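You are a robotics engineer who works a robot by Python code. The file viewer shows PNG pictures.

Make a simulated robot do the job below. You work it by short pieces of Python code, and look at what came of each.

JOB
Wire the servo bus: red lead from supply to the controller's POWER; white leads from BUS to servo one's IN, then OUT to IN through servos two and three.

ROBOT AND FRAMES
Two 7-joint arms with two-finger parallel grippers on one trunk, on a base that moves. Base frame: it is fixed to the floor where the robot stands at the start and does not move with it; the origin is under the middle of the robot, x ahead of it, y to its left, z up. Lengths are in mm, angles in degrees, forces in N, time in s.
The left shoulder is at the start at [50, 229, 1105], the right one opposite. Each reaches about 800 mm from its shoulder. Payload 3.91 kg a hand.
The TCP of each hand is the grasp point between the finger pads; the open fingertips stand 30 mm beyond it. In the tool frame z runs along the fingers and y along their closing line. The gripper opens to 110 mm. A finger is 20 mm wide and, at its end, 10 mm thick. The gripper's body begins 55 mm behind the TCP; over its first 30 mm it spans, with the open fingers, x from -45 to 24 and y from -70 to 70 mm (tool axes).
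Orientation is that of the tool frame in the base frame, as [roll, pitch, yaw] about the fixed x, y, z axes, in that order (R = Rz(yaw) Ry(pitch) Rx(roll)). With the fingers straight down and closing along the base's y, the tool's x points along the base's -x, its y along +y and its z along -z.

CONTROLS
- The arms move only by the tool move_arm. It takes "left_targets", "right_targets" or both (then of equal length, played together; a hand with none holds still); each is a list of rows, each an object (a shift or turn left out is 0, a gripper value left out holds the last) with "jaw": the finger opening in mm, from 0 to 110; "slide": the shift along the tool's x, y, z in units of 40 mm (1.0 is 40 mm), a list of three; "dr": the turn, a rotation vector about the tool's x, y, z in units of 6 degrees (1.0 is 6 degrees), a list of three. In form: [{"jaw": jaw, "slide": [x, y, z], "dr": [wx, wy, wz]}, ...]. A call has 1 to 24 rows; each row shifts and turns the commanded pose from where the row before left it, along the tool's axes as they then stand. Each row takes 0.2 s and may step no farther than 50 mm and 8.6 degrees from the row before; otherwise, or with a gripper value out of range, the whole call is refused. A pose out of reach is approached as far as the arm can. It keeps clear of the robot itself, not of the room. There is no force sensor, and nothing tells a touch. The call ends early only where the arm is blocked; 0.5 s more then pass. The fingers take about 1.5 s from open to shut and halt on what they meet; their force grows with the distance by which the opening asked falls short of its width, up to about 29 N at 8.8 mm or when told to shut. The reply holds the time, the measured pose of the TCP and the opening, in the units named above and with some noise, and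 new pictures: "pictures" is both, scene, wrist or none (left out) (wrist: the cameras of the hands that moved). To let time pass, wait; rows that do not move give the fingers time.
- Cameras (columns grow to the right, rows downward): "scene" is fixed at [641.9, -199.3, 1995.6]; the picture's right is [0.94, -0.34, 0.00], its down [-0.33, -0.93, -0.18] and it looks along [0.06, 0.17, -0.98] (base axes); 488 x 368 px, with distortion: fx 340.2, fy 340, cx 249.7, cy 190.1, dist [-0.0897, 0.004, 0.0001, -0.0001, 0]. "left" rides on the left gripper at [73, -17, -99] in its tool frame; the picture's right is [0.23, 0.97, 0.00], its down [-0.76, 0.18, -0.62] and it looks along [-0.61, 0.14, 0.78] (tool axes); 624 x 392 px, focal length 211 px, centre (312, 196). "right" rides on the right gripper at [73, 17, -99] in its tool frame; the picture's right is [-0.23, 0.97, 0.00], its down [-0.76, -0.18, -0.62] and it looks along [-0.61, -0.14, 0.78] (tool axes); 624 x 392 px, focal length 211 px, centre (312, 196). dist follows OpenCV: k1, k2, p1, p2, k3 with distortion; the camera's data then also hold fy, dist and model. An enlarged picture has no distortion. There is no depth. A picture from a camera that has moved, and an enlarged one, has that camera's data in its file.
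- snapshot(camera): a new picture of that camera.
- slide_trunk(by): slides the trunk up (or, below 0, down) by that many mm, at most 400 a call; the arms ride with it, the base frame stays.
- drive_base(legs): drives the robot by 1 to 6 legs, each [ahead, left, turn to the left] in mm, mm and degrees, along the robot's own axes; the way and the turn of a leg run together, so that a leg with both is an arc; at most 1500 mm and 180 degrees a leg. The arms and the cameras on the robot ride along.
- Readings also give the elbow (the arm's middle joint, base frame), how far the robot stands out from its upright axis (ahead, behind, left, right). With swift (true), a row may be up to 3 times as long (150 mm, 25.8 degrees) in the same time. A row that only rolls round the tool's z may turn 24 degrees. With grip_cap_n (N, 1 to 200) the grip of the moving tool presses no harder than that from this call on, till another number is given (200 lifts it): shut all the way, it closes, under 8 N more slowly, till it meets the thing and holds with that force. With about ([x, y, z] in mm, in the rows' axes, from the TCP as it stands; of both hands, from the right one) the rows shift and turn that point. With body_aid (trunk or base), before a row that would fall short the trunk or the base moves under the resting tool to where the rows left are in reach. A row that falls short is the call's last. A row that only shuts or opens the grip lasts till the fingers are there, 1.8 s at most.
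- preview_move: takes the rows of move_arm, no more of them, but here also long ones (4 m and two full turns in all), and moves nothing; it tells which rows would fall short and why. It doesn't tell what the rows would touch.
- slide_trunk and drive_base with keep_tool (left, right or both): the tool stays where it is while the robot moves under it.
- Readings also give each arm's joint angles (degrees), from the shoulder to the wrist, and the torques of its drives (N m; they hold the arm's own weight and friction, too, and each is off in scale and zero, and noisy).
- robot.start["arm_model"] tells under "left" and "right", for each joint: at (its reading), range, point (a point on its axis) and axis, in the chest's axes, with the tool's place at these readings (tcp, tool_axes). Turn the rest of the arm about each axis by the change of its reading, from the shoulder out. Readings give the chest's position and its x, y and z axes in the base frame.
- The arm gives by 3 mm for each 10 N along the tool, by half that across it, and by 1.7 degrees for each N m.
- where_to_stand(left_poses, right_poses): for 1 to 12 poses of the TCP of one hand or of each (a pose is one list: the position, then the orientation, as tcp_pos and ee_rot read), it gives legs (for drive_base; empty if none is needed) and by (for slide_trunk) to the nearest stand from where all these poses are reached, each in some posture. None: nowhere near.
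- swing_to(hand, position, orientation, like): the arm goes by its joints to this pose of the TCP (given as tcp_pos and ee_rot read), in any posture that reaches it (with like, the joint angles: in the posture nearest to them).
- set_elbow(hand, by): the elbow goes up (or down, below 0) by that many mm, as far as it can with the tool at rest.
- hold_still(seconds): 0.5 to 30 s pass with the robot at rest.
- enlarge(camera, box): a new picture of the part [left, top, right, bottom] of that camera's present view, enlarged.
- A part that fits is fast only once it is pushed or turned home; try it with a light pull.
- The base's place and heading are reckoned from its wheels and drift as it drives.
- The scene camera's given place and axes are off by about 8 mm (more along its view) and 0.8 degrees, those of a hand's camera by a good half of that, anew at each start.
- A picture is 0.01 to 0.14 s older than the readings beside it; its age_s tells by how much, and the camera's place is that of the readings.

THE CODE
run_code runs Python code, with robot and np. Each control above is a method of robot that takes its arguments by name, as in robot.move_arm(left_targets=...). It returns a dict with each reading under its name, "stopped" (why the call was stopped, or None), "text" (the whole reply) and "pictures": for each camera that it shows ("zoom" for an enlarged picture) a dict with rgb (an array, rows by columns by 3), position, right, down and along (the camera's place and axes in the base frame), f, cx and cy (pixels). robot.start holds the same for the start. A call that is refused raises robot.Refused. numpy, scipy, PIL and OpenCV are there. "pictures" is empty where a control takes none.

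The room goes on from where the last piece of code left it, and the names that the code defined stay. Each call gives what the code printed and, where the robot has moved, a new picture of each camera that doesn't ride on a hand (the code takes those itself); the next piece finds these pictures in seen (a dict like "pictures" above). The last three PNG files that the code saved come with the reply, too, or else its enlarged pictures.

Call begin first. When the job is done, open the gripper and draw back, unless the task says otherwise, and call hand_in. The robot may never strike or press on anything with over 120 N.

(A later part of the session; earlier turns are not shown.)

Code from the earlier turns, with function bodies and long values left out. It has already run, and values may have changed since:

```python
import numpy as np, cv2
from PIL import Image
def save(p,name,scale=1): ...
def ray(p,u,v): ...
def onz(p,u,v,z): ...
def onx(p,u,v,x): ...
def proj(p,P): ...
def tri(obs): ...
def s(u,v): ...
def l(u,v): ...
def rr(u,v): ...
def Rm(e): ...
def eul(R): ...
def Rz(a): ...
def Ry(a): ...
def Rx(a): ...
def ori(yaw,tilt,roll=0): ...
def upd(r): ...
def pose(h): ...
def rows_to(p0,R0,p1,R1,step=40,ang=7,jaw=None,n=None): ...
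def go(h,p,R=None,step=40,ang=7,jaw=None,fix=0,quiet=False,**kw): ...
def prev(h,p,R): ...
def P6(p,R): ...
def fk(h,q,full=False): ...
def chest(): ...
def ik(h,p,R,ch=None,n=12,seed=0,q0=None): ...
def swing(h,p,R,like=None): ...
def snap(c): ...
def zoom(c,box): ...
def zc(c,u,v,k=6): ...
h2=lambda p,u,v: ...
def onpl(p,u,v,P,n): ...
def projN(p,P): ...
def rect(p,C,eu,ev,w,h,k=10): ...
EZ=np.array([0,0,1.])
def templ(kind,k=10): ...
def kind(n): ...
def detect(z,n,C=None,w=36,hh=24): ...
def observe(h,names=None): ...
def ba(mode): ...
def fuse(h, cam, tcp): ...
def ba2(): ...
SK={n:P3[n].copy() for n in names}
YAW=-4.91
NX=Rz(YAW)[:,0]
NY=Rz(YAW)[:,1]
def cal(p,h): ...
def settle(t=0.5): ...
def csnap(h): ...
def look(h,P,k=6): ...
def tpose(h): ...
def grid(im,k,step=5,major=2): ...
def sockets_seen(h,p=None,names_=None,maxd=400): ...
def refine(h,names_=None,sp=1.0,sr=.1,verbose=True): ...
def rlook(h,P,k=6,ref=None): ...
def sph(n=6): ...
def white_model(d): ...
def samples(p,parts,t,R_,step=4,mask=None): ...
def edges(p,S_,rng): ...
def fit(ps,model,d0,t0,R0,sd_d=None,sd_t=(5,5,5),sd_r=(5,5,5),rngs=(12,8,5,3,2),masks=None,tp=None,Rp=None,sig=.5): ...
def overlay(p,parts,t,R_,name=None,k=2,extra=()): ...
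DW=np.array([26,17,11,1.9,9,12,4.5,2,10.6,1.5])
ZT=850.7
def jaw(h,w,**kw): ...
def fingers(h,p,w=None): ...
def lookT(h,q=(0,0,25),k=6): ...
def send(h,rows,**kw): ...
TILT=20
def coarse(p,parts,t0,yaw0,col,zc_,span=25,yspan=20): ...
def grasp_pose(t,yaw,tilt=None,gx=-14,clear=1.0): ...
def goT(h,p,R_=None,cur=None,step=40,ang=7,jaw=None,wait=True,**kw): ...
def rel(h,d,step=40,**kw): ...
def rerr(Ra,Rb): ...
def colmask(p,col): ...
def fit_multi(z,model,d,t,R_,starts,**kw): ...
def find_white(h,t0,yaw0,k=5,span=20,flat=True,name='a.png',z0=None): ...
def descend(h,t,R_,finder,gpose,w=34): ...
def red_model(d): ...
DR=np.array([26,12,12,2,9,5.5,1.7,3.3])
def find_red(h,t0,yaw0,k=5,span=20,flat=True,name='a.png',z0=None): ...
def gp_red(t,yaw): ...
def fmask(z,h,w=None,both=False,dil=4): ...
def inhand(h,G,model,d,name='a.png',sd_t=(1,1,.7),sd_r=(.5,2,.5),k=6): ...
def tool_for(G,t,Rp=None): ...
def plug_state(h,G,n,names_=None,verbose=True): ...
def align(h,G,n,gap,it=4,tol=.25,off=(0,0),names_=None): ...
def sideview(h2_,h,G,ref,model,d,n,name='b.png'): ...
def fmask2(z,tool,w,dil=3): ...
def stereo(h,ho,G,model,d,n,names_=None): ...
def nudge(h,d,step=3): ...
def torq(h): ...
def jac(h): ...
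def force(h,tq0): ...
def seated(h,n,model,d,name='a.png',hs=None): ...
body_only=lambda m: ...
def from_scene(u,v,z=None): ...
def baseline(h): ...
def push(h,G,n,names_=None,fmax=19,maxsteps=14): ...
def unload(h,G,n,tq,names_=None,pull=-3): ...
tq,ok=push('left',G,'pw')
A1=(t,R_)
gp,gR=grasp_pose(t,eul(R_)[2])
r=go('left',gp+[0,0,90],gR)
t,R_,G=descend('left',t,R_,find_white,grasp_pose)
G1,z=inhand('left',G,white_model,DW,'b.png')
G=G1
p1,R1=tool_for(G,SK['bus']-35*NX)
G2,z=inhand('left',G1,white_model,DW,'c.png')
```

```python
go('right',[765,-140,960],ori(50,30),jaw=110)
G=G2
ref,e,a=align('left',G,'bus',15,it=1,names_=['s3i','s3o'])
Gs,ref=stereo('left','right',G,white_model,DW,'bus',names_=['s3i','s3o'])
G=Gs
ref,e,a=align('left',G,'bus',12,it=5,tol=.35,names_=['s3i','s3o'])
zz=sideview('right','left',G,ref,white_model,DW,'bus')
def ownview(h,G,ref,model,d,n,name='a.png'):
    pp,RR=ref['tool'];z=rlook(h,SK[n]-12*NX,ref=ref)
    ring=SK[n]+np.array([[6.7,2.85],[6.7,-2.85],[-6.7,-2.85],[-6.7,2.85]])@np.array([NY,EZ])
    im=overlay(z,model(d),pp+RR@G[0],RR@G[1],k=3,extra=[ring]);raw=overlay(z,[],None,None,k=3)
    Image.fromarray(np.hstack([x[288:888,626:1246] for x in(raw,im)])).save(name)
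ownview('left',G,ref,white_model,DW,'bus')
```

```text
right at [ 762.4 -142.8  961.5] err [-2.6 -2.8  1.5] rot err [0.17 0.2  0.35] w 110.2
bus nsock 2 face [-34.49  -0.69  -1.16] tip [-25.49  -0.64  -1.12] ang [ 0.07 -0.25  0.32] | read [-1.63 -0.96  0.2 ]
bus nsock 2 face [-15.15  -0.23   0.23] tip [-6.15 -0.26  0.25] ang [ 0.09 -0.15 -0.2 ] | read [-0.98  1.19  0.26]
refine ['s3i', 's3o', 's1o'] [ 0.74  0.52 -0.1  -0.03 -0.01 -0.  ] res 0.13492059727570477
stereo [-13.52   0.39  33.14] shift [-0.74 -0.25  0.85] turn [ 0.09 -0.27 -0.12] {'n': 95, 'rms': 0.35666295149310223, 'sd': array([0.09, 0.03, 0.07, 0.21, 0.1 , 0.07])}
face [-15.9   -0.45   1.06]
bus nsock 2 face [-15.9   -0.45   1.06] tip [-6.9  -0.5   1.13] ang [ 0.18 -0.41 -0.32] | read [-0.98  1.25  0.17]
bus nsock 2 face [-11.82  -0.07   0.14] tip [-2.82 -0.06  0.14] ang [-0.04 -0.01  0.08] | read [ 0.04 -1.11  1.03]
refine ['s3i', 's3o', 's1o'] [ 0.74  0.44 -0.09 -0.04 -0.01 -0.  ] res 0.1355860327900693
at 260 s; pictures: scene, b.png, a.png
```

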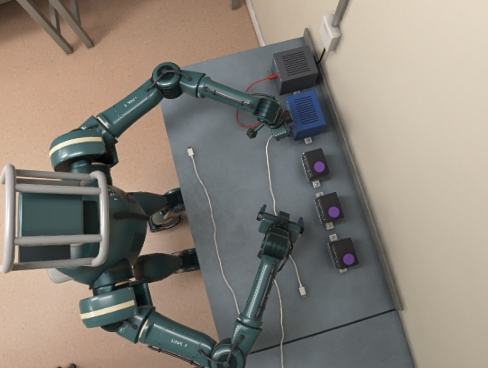

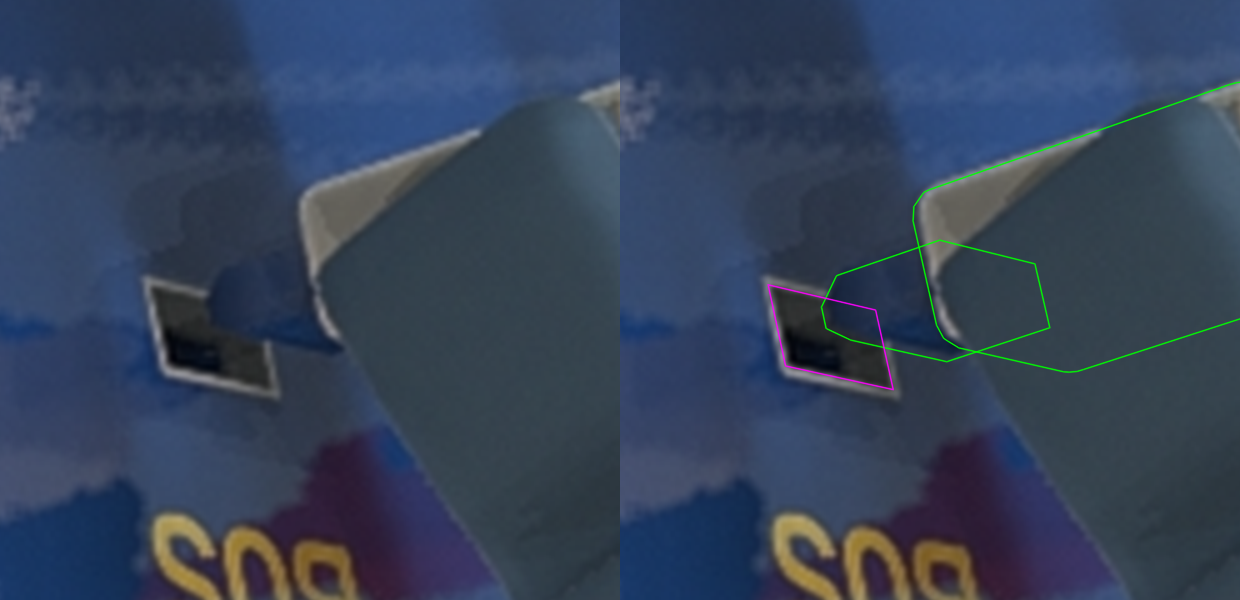

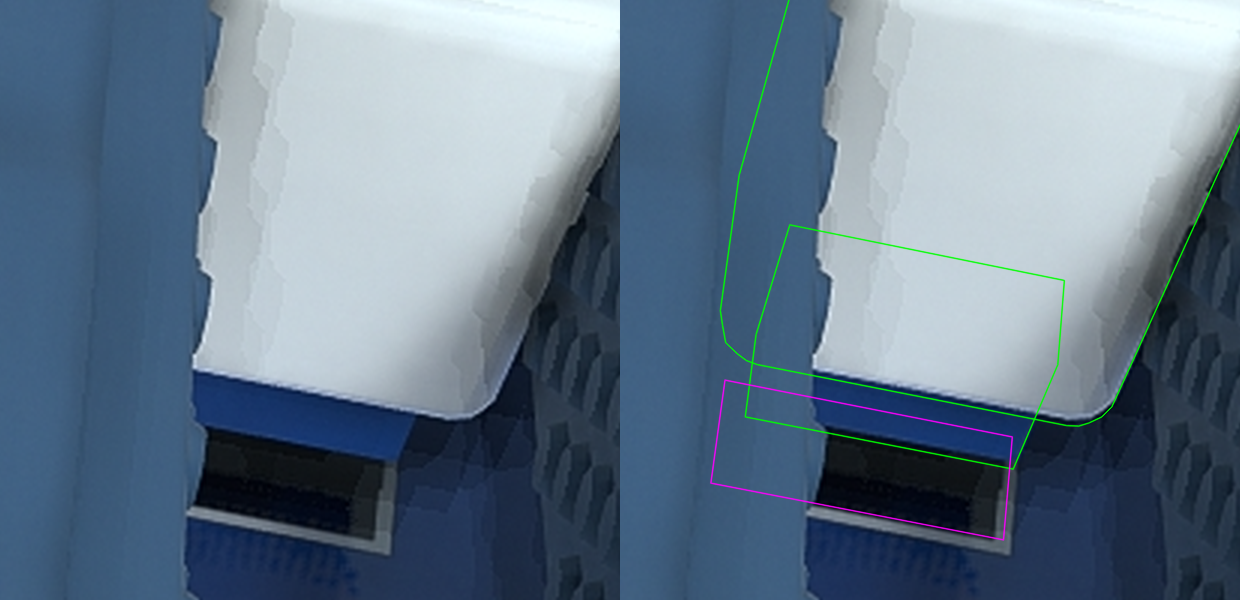

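```python
tq,ok=push('left',G,'bus',names_=['s3i','s3o']);print(ok)
zz=sideview('right','left',G,refine('left',['s3i','s3o'],sr=.05),white_model,DW,'bus')
if ok: unload('left',G,'bus',tq,names_=['s3i','s3o'])
```

```text
3 ns 2 face [-9.13 -0.81  0.01] ang [-0.05 -0.05  0.05] F [-0.06  0.17 -0.03]
5 ns 2 face [-8.02 -0.09  0.46] ang [-0.04  0.13  0.19] F [ 1.56 -0.41  0.1 ]
7 ns 2 face [-6.85 -0.29  0.47] ang [-0.04  0.15  0.21] F [ 2.95 -0.43  0.09]
9 ns 2 face [-5.79 -0.18  0.65] ang [-0.02  0.3   0.22] F [ 5.39 -0.36 -1.26]
11 ns 2 face [-4.49 -0.27  0.46] ang [-0.13  0.53  0.08] F [ 8.64  0.22 -1.48]
13 ns 2 face [-3.66 -0.24  0.53] ang [-0.06  0.73  0.12] F [11.49 -0.6  -1.67]
15 ns 2 face [-0.64 -0.35  0.45] ang [-0.1   0.66  0.16] F [ 8.69 -0.24  0.04]
17 ns 2 face [ 0.18 -0.31  0.42] ang [-0.1   0.75  0.13] F [11.45 -0.35 -1.25]
19 ns 2 face [ 0.19 -0.27  0.57] ang [0.02 1.02 0.05] F [15.87 -1.13 -1.79]
21 ns 2 face [ 0.22 -0.29  0.47] ang [0.09 1.34 0.06] F [20.74 -1.95 -1.75]
True
refine ['s3i', 's3o'] [ 0.17 -0.16 -0.49  0.02  0.   -0.01] res 0.3410127681821584
refine ['s3i', 's3o', 's1o'] [ 0.87 -0.19  0.25 -0.09 -0.02  0.02] res 0.28810126914295686
back: face [ 0.49 -0.4   0.24] F [10.71 -1.03 -1.45]
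back: face [ 0.32 -0.3   0.38] F [-2.46  0.47 -1.85]
back: face [ 0.37 -0.31  0.41] F [-5.1   1.21 -0.1 ]
rest: face [ 0.45 -0.35  0.34] F [-2.83  0.66 -0.7 ]
at 276 s; pictures: scene, b.png
```

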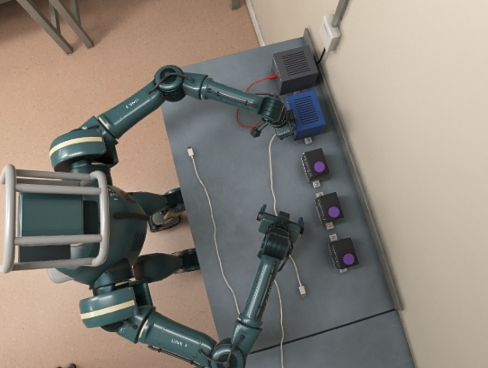

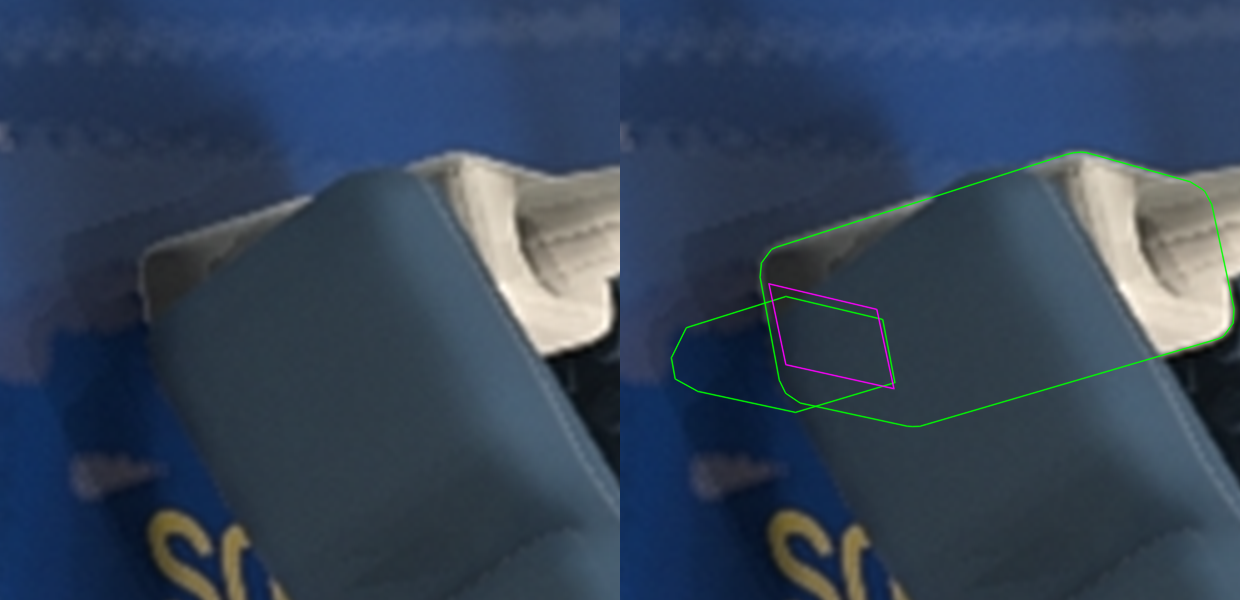

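```python
jaw('left',32);nudge('left',[-12,0,28],step=10);nudge('left',[-25,-10,20],step=15);jaw('left',70)
_=seated('left','bus',body_only(white_model),DW,hs=['left','right'])
go('left',[760,250,1040],ori(YAW,TILT))
go('right',[700,-520,1040],ori(-40,TILT),jaw=50)
sc=snap('scene');zs=zoom('scene',[225,125,365,335]);save(zs,'b.png',2)
```

```text
jaw 31.7
jaw 69.9
refine ['s3i', 's3o'] [ 0.35 -0.99  0.    0.01 -0.01 -0.03] res 0.2287066427941742
refine ['s3i', 's3o', 's1o'] [ 0.83  0.09  0.25 -0.04 -0.02  0.  ] res 0.20444651806481723
bus seated face [ 0.22 -0.2  -0.1 ] ang [0.09 1.11 0.29] 156 0.18 [0.04 0.02 0.04]
left at [ 758.9  247.4 1039.9] err [-1.1 -2.6 -0.1] rot err [ 0.06 -0.41  0.14] w 69.9
right at [ 701.3 -518.5 1040. ] err [1.3 1.5 0. ] rot err [-0.12 -0.29  0.03] w 49.4
at 287 s; pictures: scene, 0a.png, 1a.png, b.png
```

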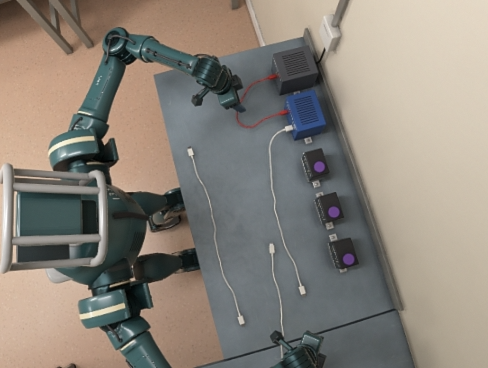

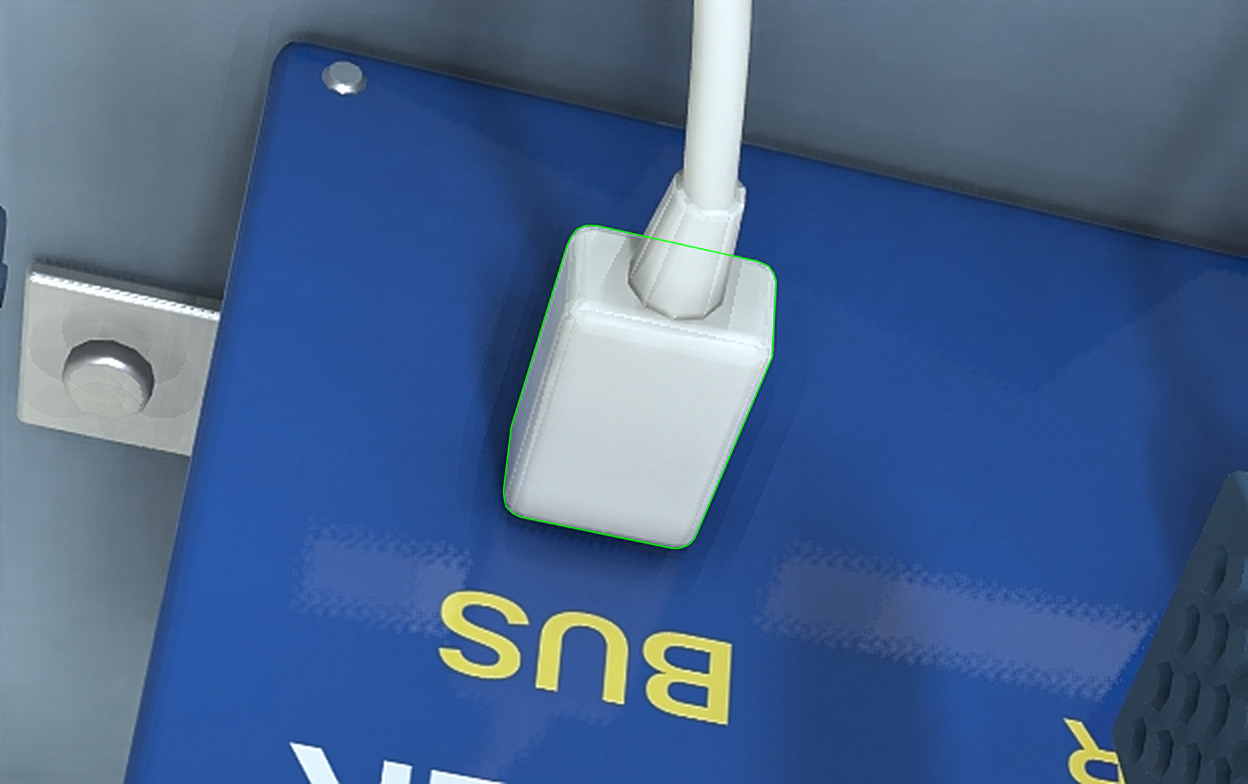

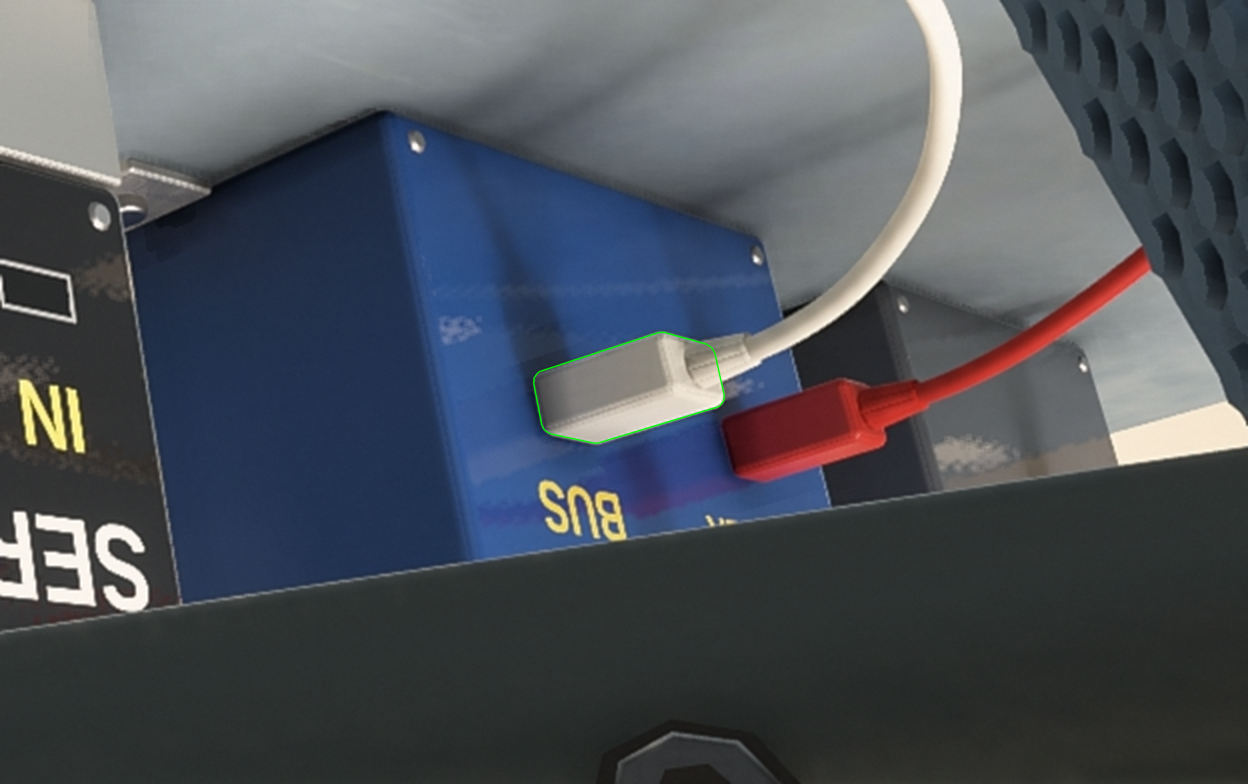

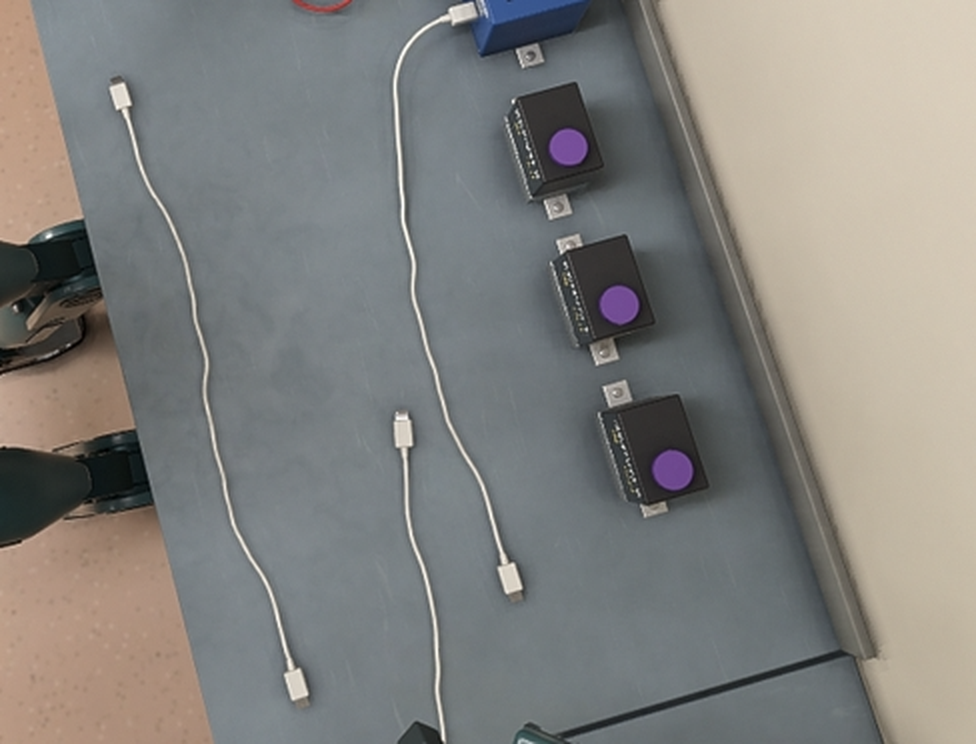

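```python
def scene_plug(zs,f,b,k=2):
    tf=onz(zs,f[0]/k,f[1]/k,ZT+10);tb=onz(zs,b[0]/k,b[1]/k,ZT+10);return tf+[-7,-7,-4.5],np.degrees(np.arctan2(*(tf-tb)[[1,0]]))
tf,yw=scene_plug(zs,(514,592),(507,565));print(tf,yw)
B1=scene_plug(zs,(403,420),(404,447));C1=scene_plug(zs,(300,698),(293,670));C2=scene_plug(zs,(118,84),(123,108));print(B1,C1,C2)
gp,gR=grasp_pose(tf,yw)
go('right',gp+[0,0,70],gR);settle()
t,R_,z=find_white('right',tf,yw,k=4,name='b.png')
t,R_,G=descend('right',t,R_,find_white,grasp_pose)
jaw('right',0)
G=(np.array([G[0][0],.6,G[0][2]]),G[1])
G1,z=inhand('right',G,white_model,DW,'b.png');G=G1
goT('right',[745,-345,940],ori(-100,TILT),step=12)
goT('right',[690,-280,1040],ori(-115,TILT),step=15)
r=goT('right',[610,-190,1040],ori(-120,TILT),step=15)
save(snap('scene'),'c.png',2)
```

```text
[ 751.86 -395.54  856.2 ] -96.32983076933127
(array([ 710.33, -213.09,  856.2 ]), np.float64(71.60306602955562)) (array([ 533.9 , -415.81,  856.2 ]), np.float64(-94.89966544484933)) (array([558.59, 194.85, 856.2 ]), np.float64(83.1690515997921))
right at [ 753.7 -371.5  953. ] err [-0.84 -0.07 -0.26] rot err [ 0.03  0.28 -0.17] w 49.4
plug [ 750.92 -400.33  856.41] [  0.21  -0.02 -94.38] n 89 rms 0.2
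plug [ 751.49 -400.32  857.14] [  0.23  -0.28 -94.22] n 117 rms 0.17
to go [ -0.47   0.71 -12.15] [0.02 0.2  0.23]
plug [ 750.69 -400.02  857.01] [  0.24  -0.29 -94.25] n 119 rms 0.15
to go [ 0.37 -0.41 -1.78] [ 0.13  0.24 -0.28]
plug [ 750.78 -400.58  856.5 ] [  0.29  -0.21 -94.26] n 118 rms 0.14
left over [-0.87  0.12  0.13]
jaw 15.9
in hand [-13.79   0.58  34.  ] shift [ 0.34 -0.02 -0.34] turn [ 0.09 -0.22 -0.14] n 81 rms 0.26 sd [0.25 0.06 0.19 0.2  0.18 0.07]
at 303 s; pictures: scene, a.png, b.png, c.png
```

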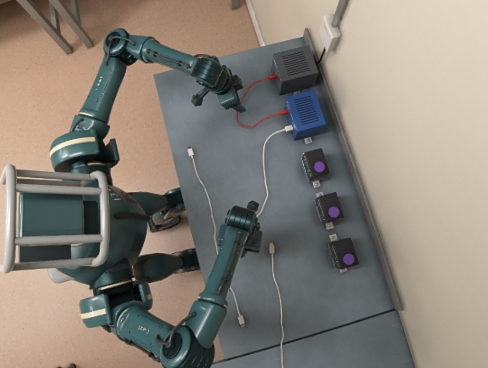

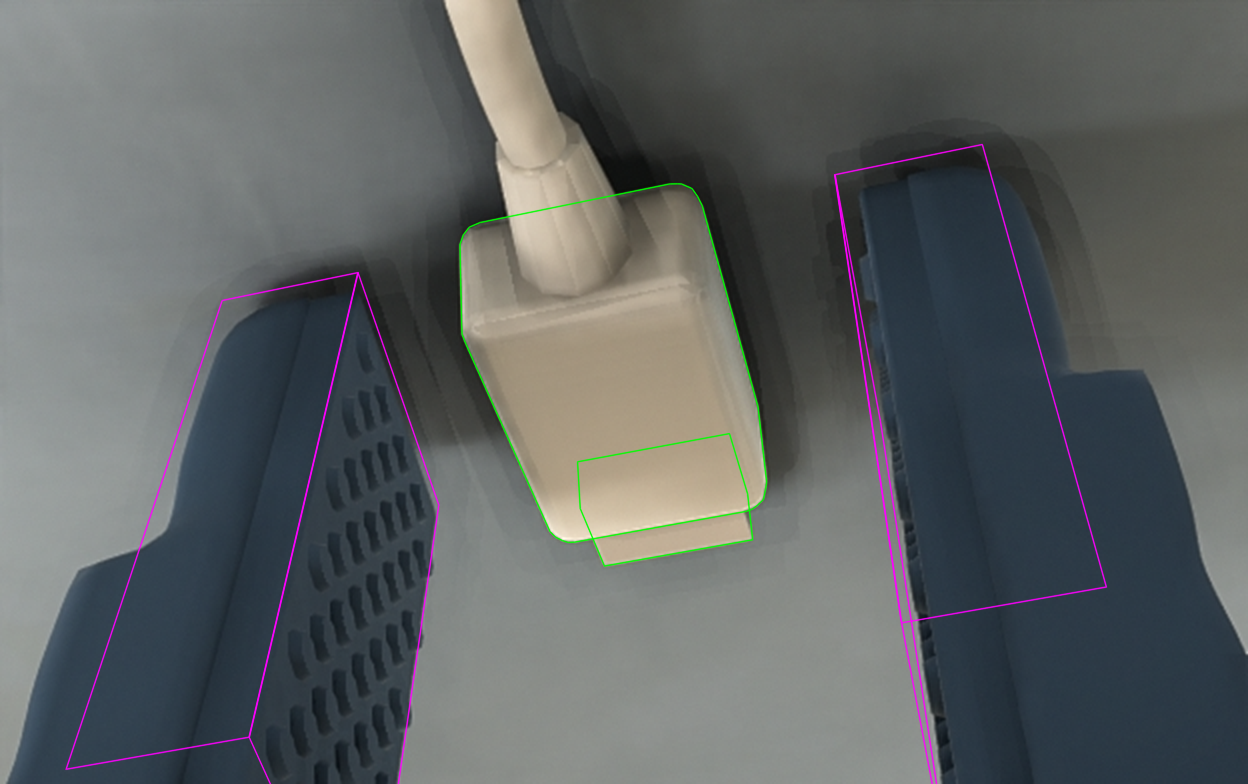

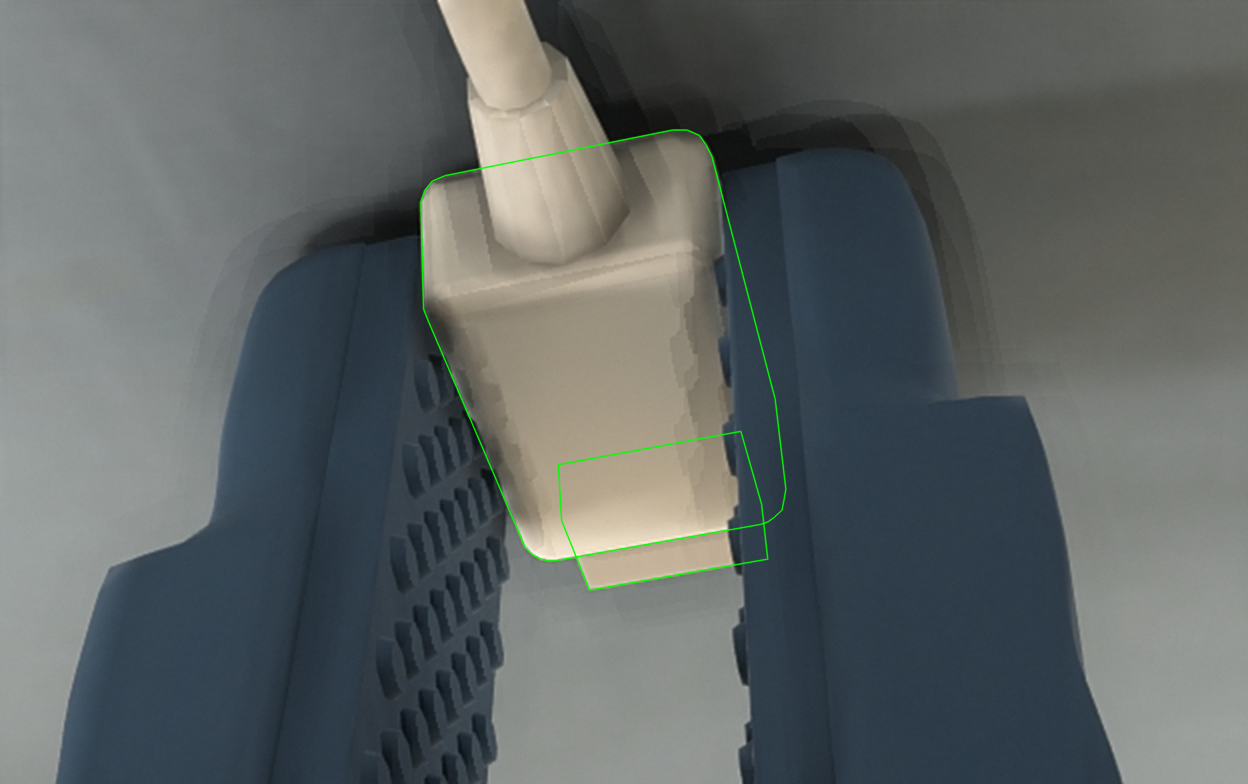

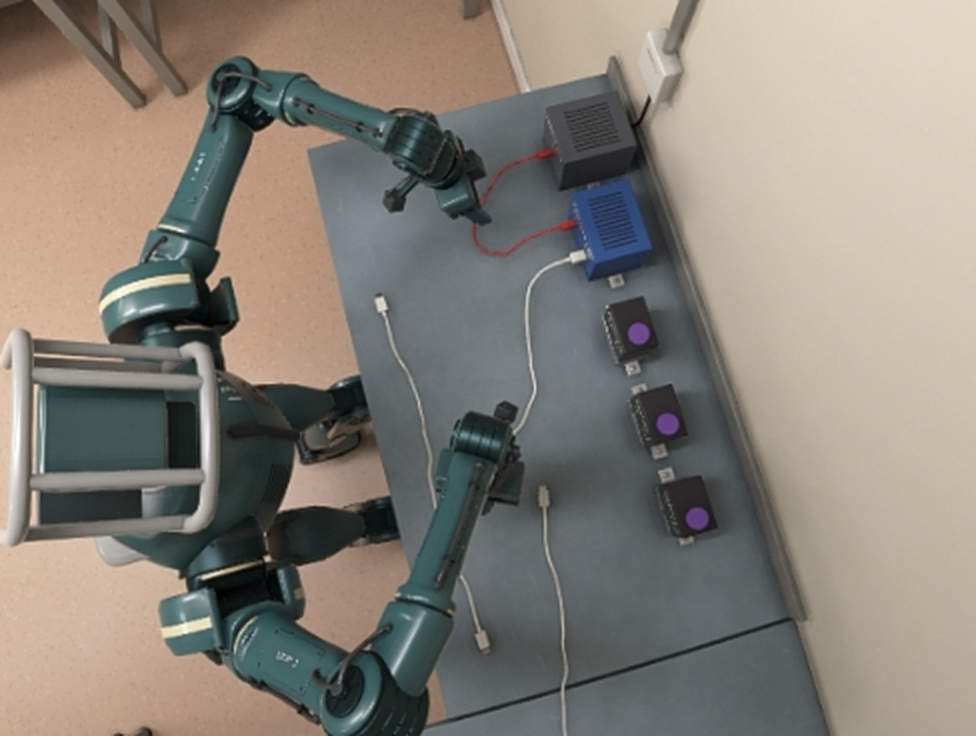

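```python
goT('right',[610,-165,1010],ori(-55,TILT),step=15,ang=5)
goT('right',[680,-135,945],ori(-20,TILT),step=15,ang=5)
save(snap('scene'),'c.png',2)
p1,R1=tool_for(G,SK['s1i']-35*NX);goT('right',p1,R1,step=12,ang=4)
G2,z=inhand('right',G,white_model,DW,'b.png')
save(csnap('right'),'a.png',2)
```

```text
in hand [-14.03   0.5   34.33] shift [ 0.33 -0.08 -0.23] turn [ 0.1  -0.64 -0.07] n 79 rms 0.31 sd [0.3  0.07 0.23 0.21 0.21 0.08]
at 313 s; pictures: scene, c.png, b.png, a.png
```

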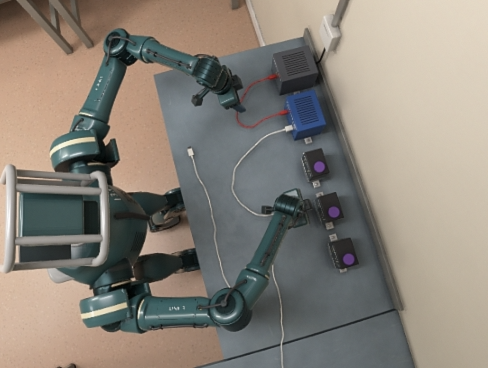

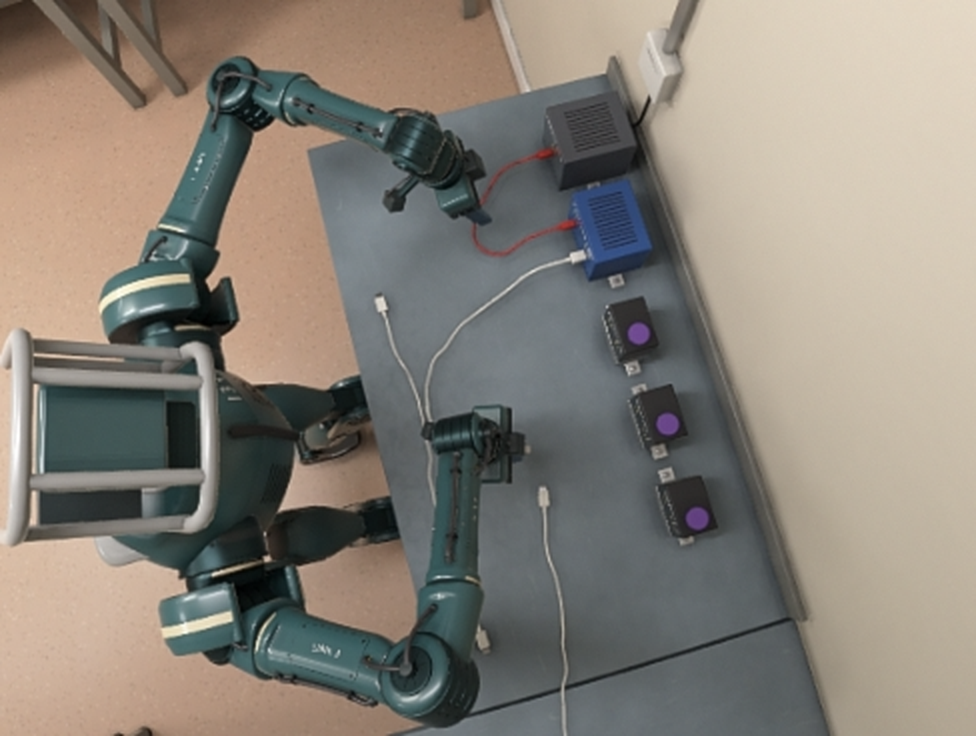

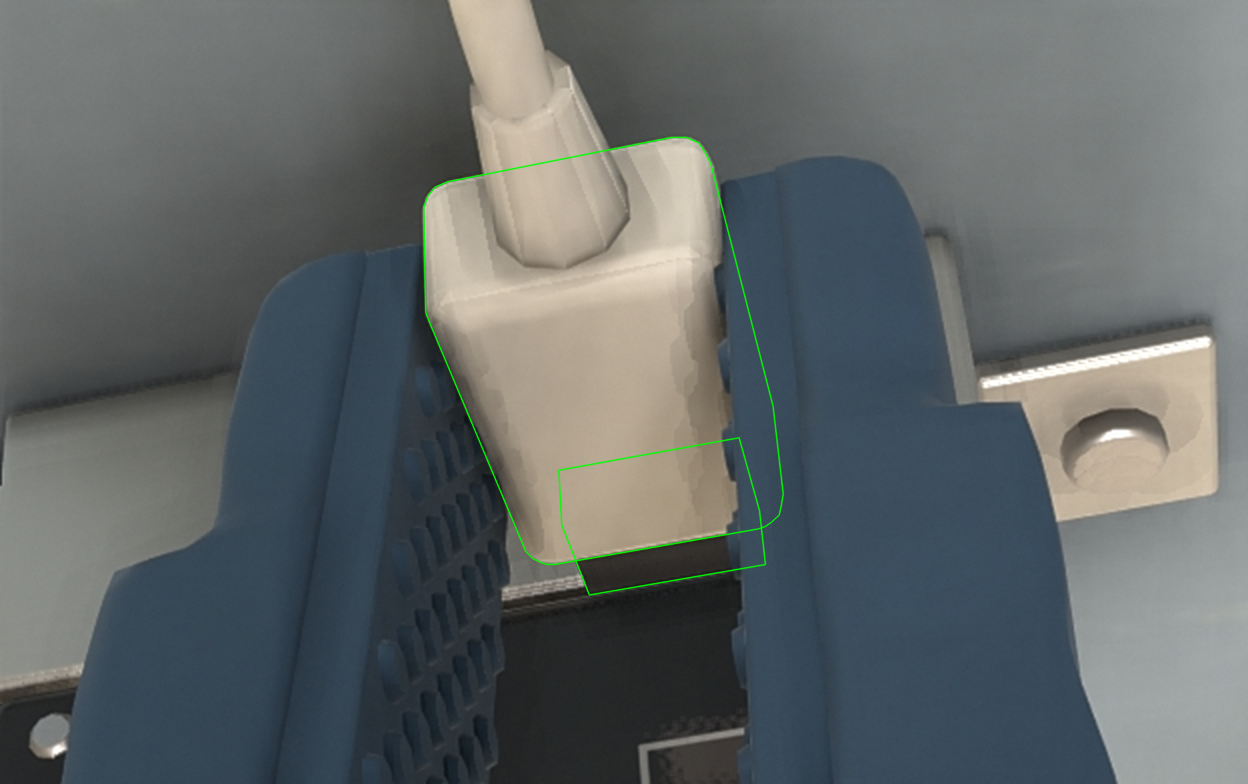

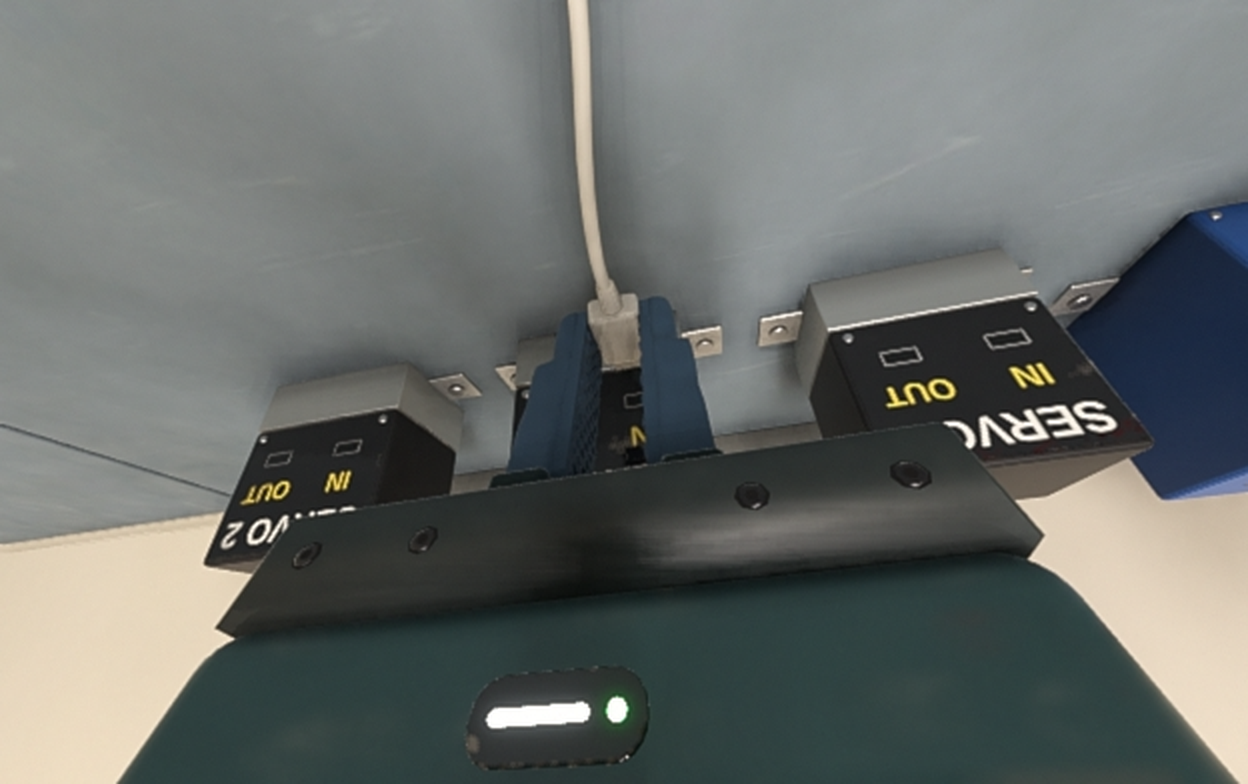

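```python
go('left',[785,70,965],ori(-60,30),jaw=110)
G=G2;N=['s3i','s3o','s2i','s2o']
ref,e,a=align('right',G,'s1i',15,it=1,names_=N)
Gs,ref=stereo('right','left',G,white_model,DW,'s1i',names_=N)
G=Gs
ref,e,a=align('right',G,'s1i',12,it=5,tol=.35,names_=N)
zz=sideview('left','right',G,ref,white_model,DW,'s1i')
ownview('right',G,ref,white_model,DW,'s1i')
```

```text
left at [785.4  70.2 968. ] err [0.4 0.2 3. ] rot err [-0.17 -0.1  -0.5 ] w 110.0
s1i nsock 4 face [-34.5    0.4   -0.71] tip [-25.5    0.4   -0.65] ang [ 0.37 -0.39  0.  ] | read [ 0.43  0.03 -0.4 ]
s1i nsock 4 face [-15.53   0.23  -0.11] tip [-6.54  0.23 -0.07] ang [-0.08 -0.24  0.03] | read [-0.4   0.66 -0.07]
refine ['s3i', 's3o', 's1i'] [-1.05 -0.35 -1.15 -0.04  0.07 -0.02] res 0.31416558596994437
stereo [-13.53   0.78  33.07] shift [-0.88  0.28  1.03] turn [-0.18 -0.19  0.12] {'n': 92, 'rms': 0.3803752254340571, 'sd': array([0.07, 0.03, 0.06, 0.22, 0.09, 0.08])}
face [-16.37   0.4    1.01]
s1i nsock 4 face [-16.37   0.4    1.01] tip [-7.37  0.42  1.07] ang [-0.26 -0.43  0.13] | read [-0.44  0.67 -0.16]
s1i nsock 4 face [-11.31  -0.15  -0.68] tip [-2.31 -0.13 -0.68] ang [-0.13  0.04  0.15] | read [-0.1   1.17  0.53]
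s1i nsock 4 face [-12.21  -0.01   0.32] tip [-3.21  0.01  0.32] ang [-0.12 -0.02  0.13] | read [0.83 1.03 0.47]
refine ['s3i', 's3o'] [-0.97 -0.49 -1.14 -0.01  0.06 -0.02] res 0.3378184565214909
at 320 s; pictures: scene, b.png, a.png
```

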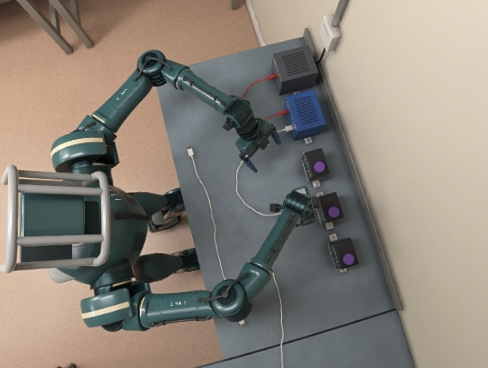

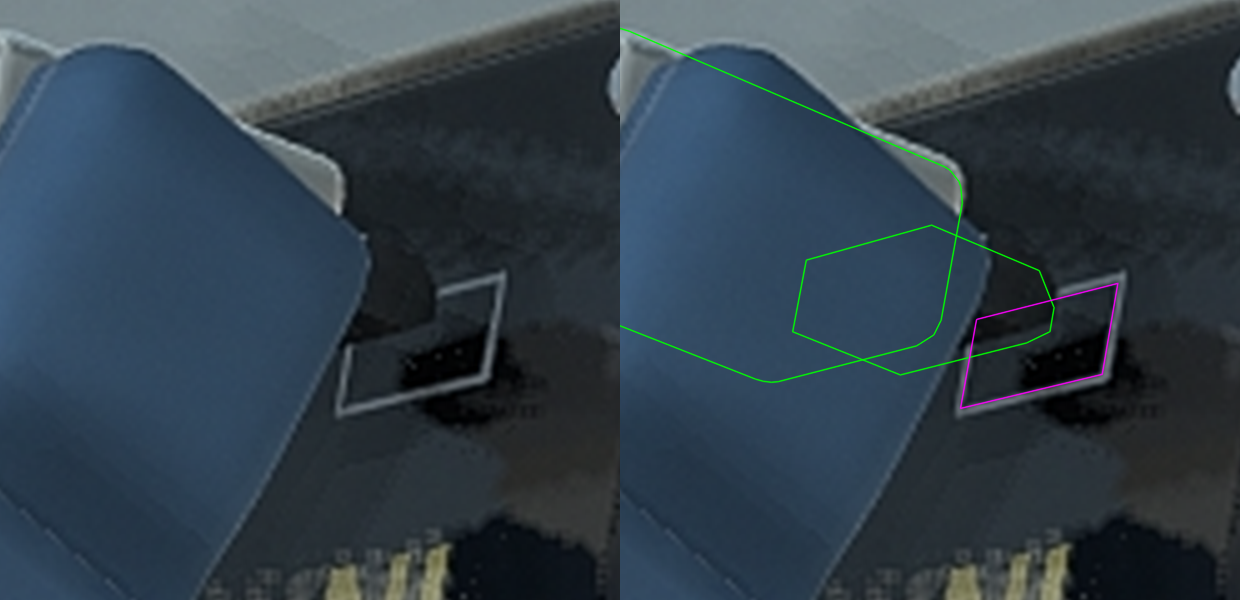

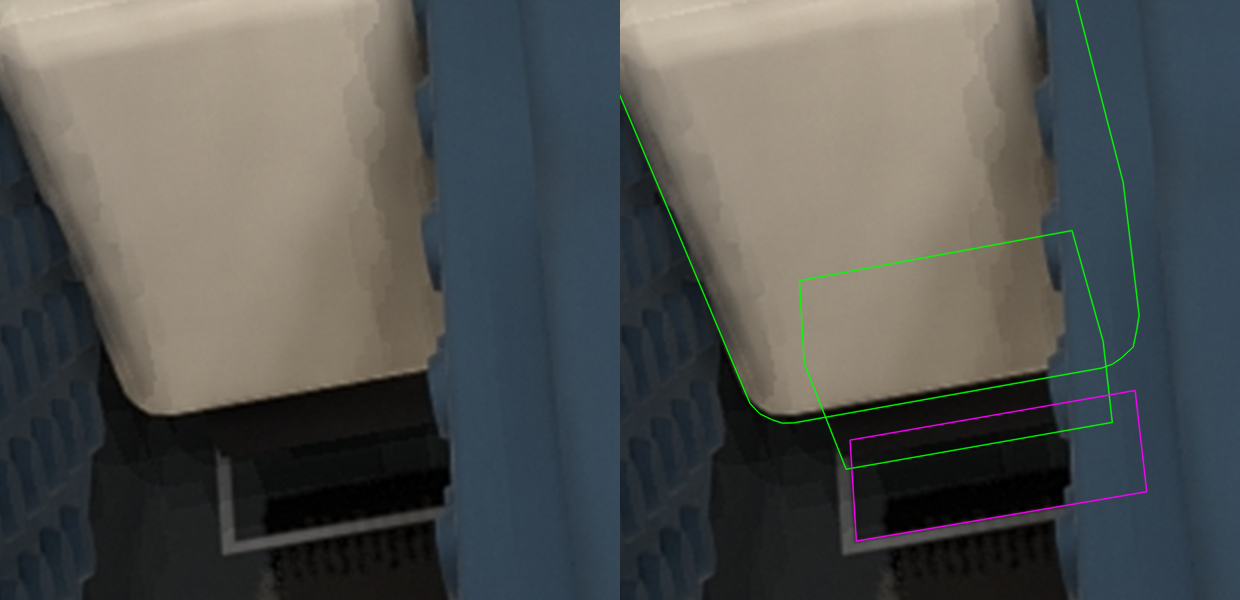

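```python
tq,ok=push('right',G,'s1i',names_=N);print(ok)
zz=sideview('left','right',G,refine('right',N,sr=.05),white_model,DW,'s1i')
if ok: unload('right',G,'s1i',tq,names_=N)
```

```text
3 ns 4 face [-8.83  0.18  0.74] ang [-0.13 -0.04  0.13] F [-0.19  0.21 -0.72]
5 ns 4 face [-7.65 -0.17  0.8 ] ang [-0.1   0.16  0.17] F [ 2.13 -0.18 -0.17]
7 ns 4 face [-6.46 -0.17  0.82] ang [-0.08  0.31  0.14] F [ 4.54 -0.7  -0.17]
9 ns 4 face [-5.93 -0.19  0.83] ang [-0.04  0.36  0.18] F [ 6.63 -0.68 -2.15]
11 ns 4 face [-4.76 -0.04  0.85] ang [ 0.23  0.58 -0.06] F [ 9.   -0.62 -0.8 ]
13 ns 4 face [-3.67  0.01  0.85] ang [ 0.1   0.83 -0.11] F [12.09  1.   -2.31]
15 ns 4 face [-0.86 -0.    0.77] ang [ 0.12  0.59 -0.12] F [ 9.26  0.48 -0.63]
17 ns 4 face [0.19 0.02 0.74] ang [ 0.09  0.8  -0.12] F [12.45  0.7  -0.78]
19 ns 4 face [ 0.2  -0.01  0.78] ang [ 0.08  1.12 -0.09] F [17.44  1.1  -0.84]
21 ns 4 face [0.34 0.12 0.77] ang [-0.04  1.39 -0.15] F [20.19  2.27 -1.5 ]
True
refine ['s3i', 's3o', 's2i', 's2o'] [ 0.53  0.28 -0.21  0.06 -0.01  0.01] res 0.352082257178421
refine ['s3i', 's3o'] [-0.5  -0.3  -0.27 -0.03  0.02 -0.01] res 0.33343729914358033
back: face [0.35 0.12 0.72] F [ 8.43  1.18 -0.35]
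back: face [0.3  0.1  0.64] F [-2.71 -0.19 -1.46]
rest: face [0.28 0.06 0.68] F [-0.59 -0.09 -0.79]
at 335 s; pictures: scene, b.png
```

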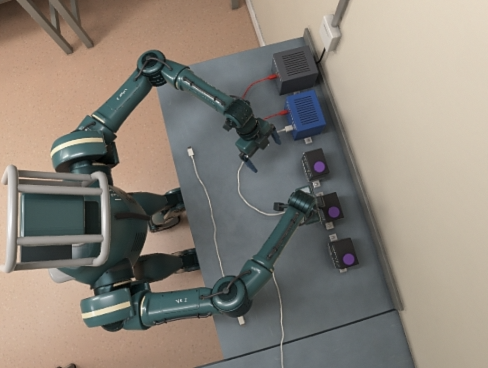

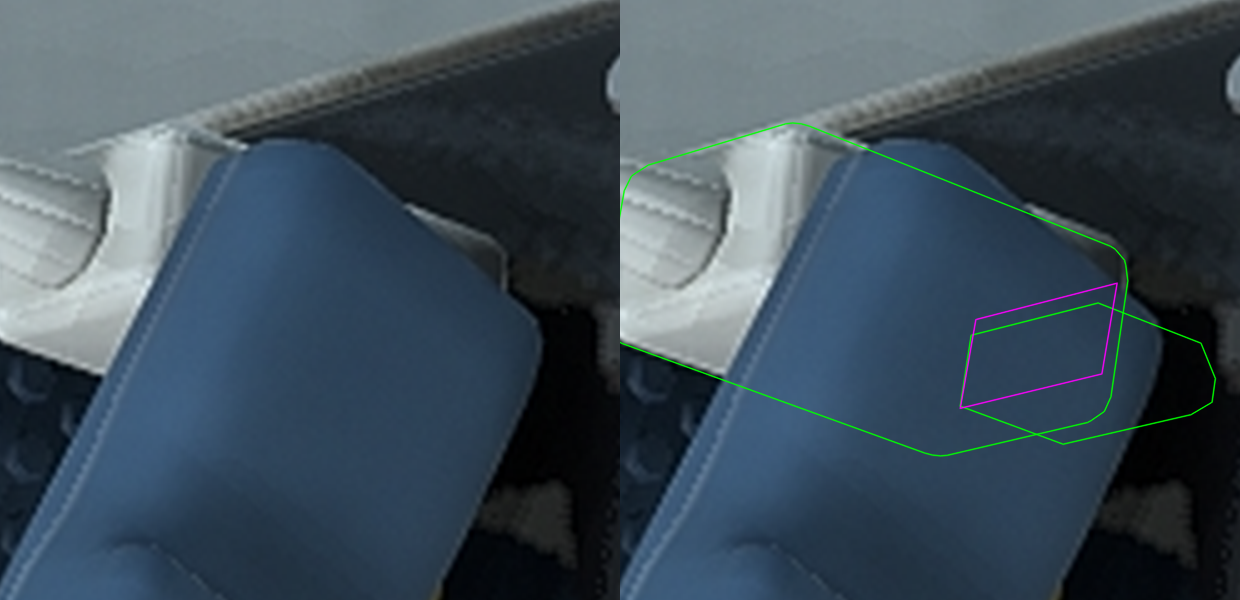

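```python
jaw('right',32);nudge('right',[-12,0,28],step=10);nudge('right',[-25,0,20],step=15);jaw('right',70)
_=seated('right','s1i',body_only(white_model),DW,hs=['right','left'])
tf,yw=B1;gp,gR=grasp_pose(tf,yw)
go('right',[760,-220,990],ori(10,TILT),jaw=50);r=go('right',gp+[0,0,70],gR);settle()
t,R_,z=find_white('right',tf,yw,k=4,name='b.png');B1f=(t,R_)
```

```text
jaw 31.7
jaw 69.9
refine ['s3i', 's3o', 's1o', 's2i', 's2o'] [ 0.23 -0.28  0.16 -0.01 -0.01 -0.03] res 0.2926423410820611
refine ['s3i', 's3o'] [-0.54 -1.2  -0.61 -0.05  0.04 -0.01] res 0.41738825063392104
s1i seated face [ 0.35 -0.03 -0.06] ang [-0.03  1.11 -0.07] 163 0.21 [0.04 0.02 0.04]
right at [ 759.  -220.4  990.7] err [-1.  -0.4  0.7] rot err [ 0.06  0.21 -0.17] w 50.0
right at [ 704.1 -234.3  952. ] err [ 1.43  1.81 -1.26] rot err [0.12 0.36 0.13] w 50.0
plug [ 709.07 -213.25  855.75] [ 0.06 -0.43 73.28] n 92 rms 0.2
at 345 s; pictures: scene, 0a.png, 1a.png, b.png
```

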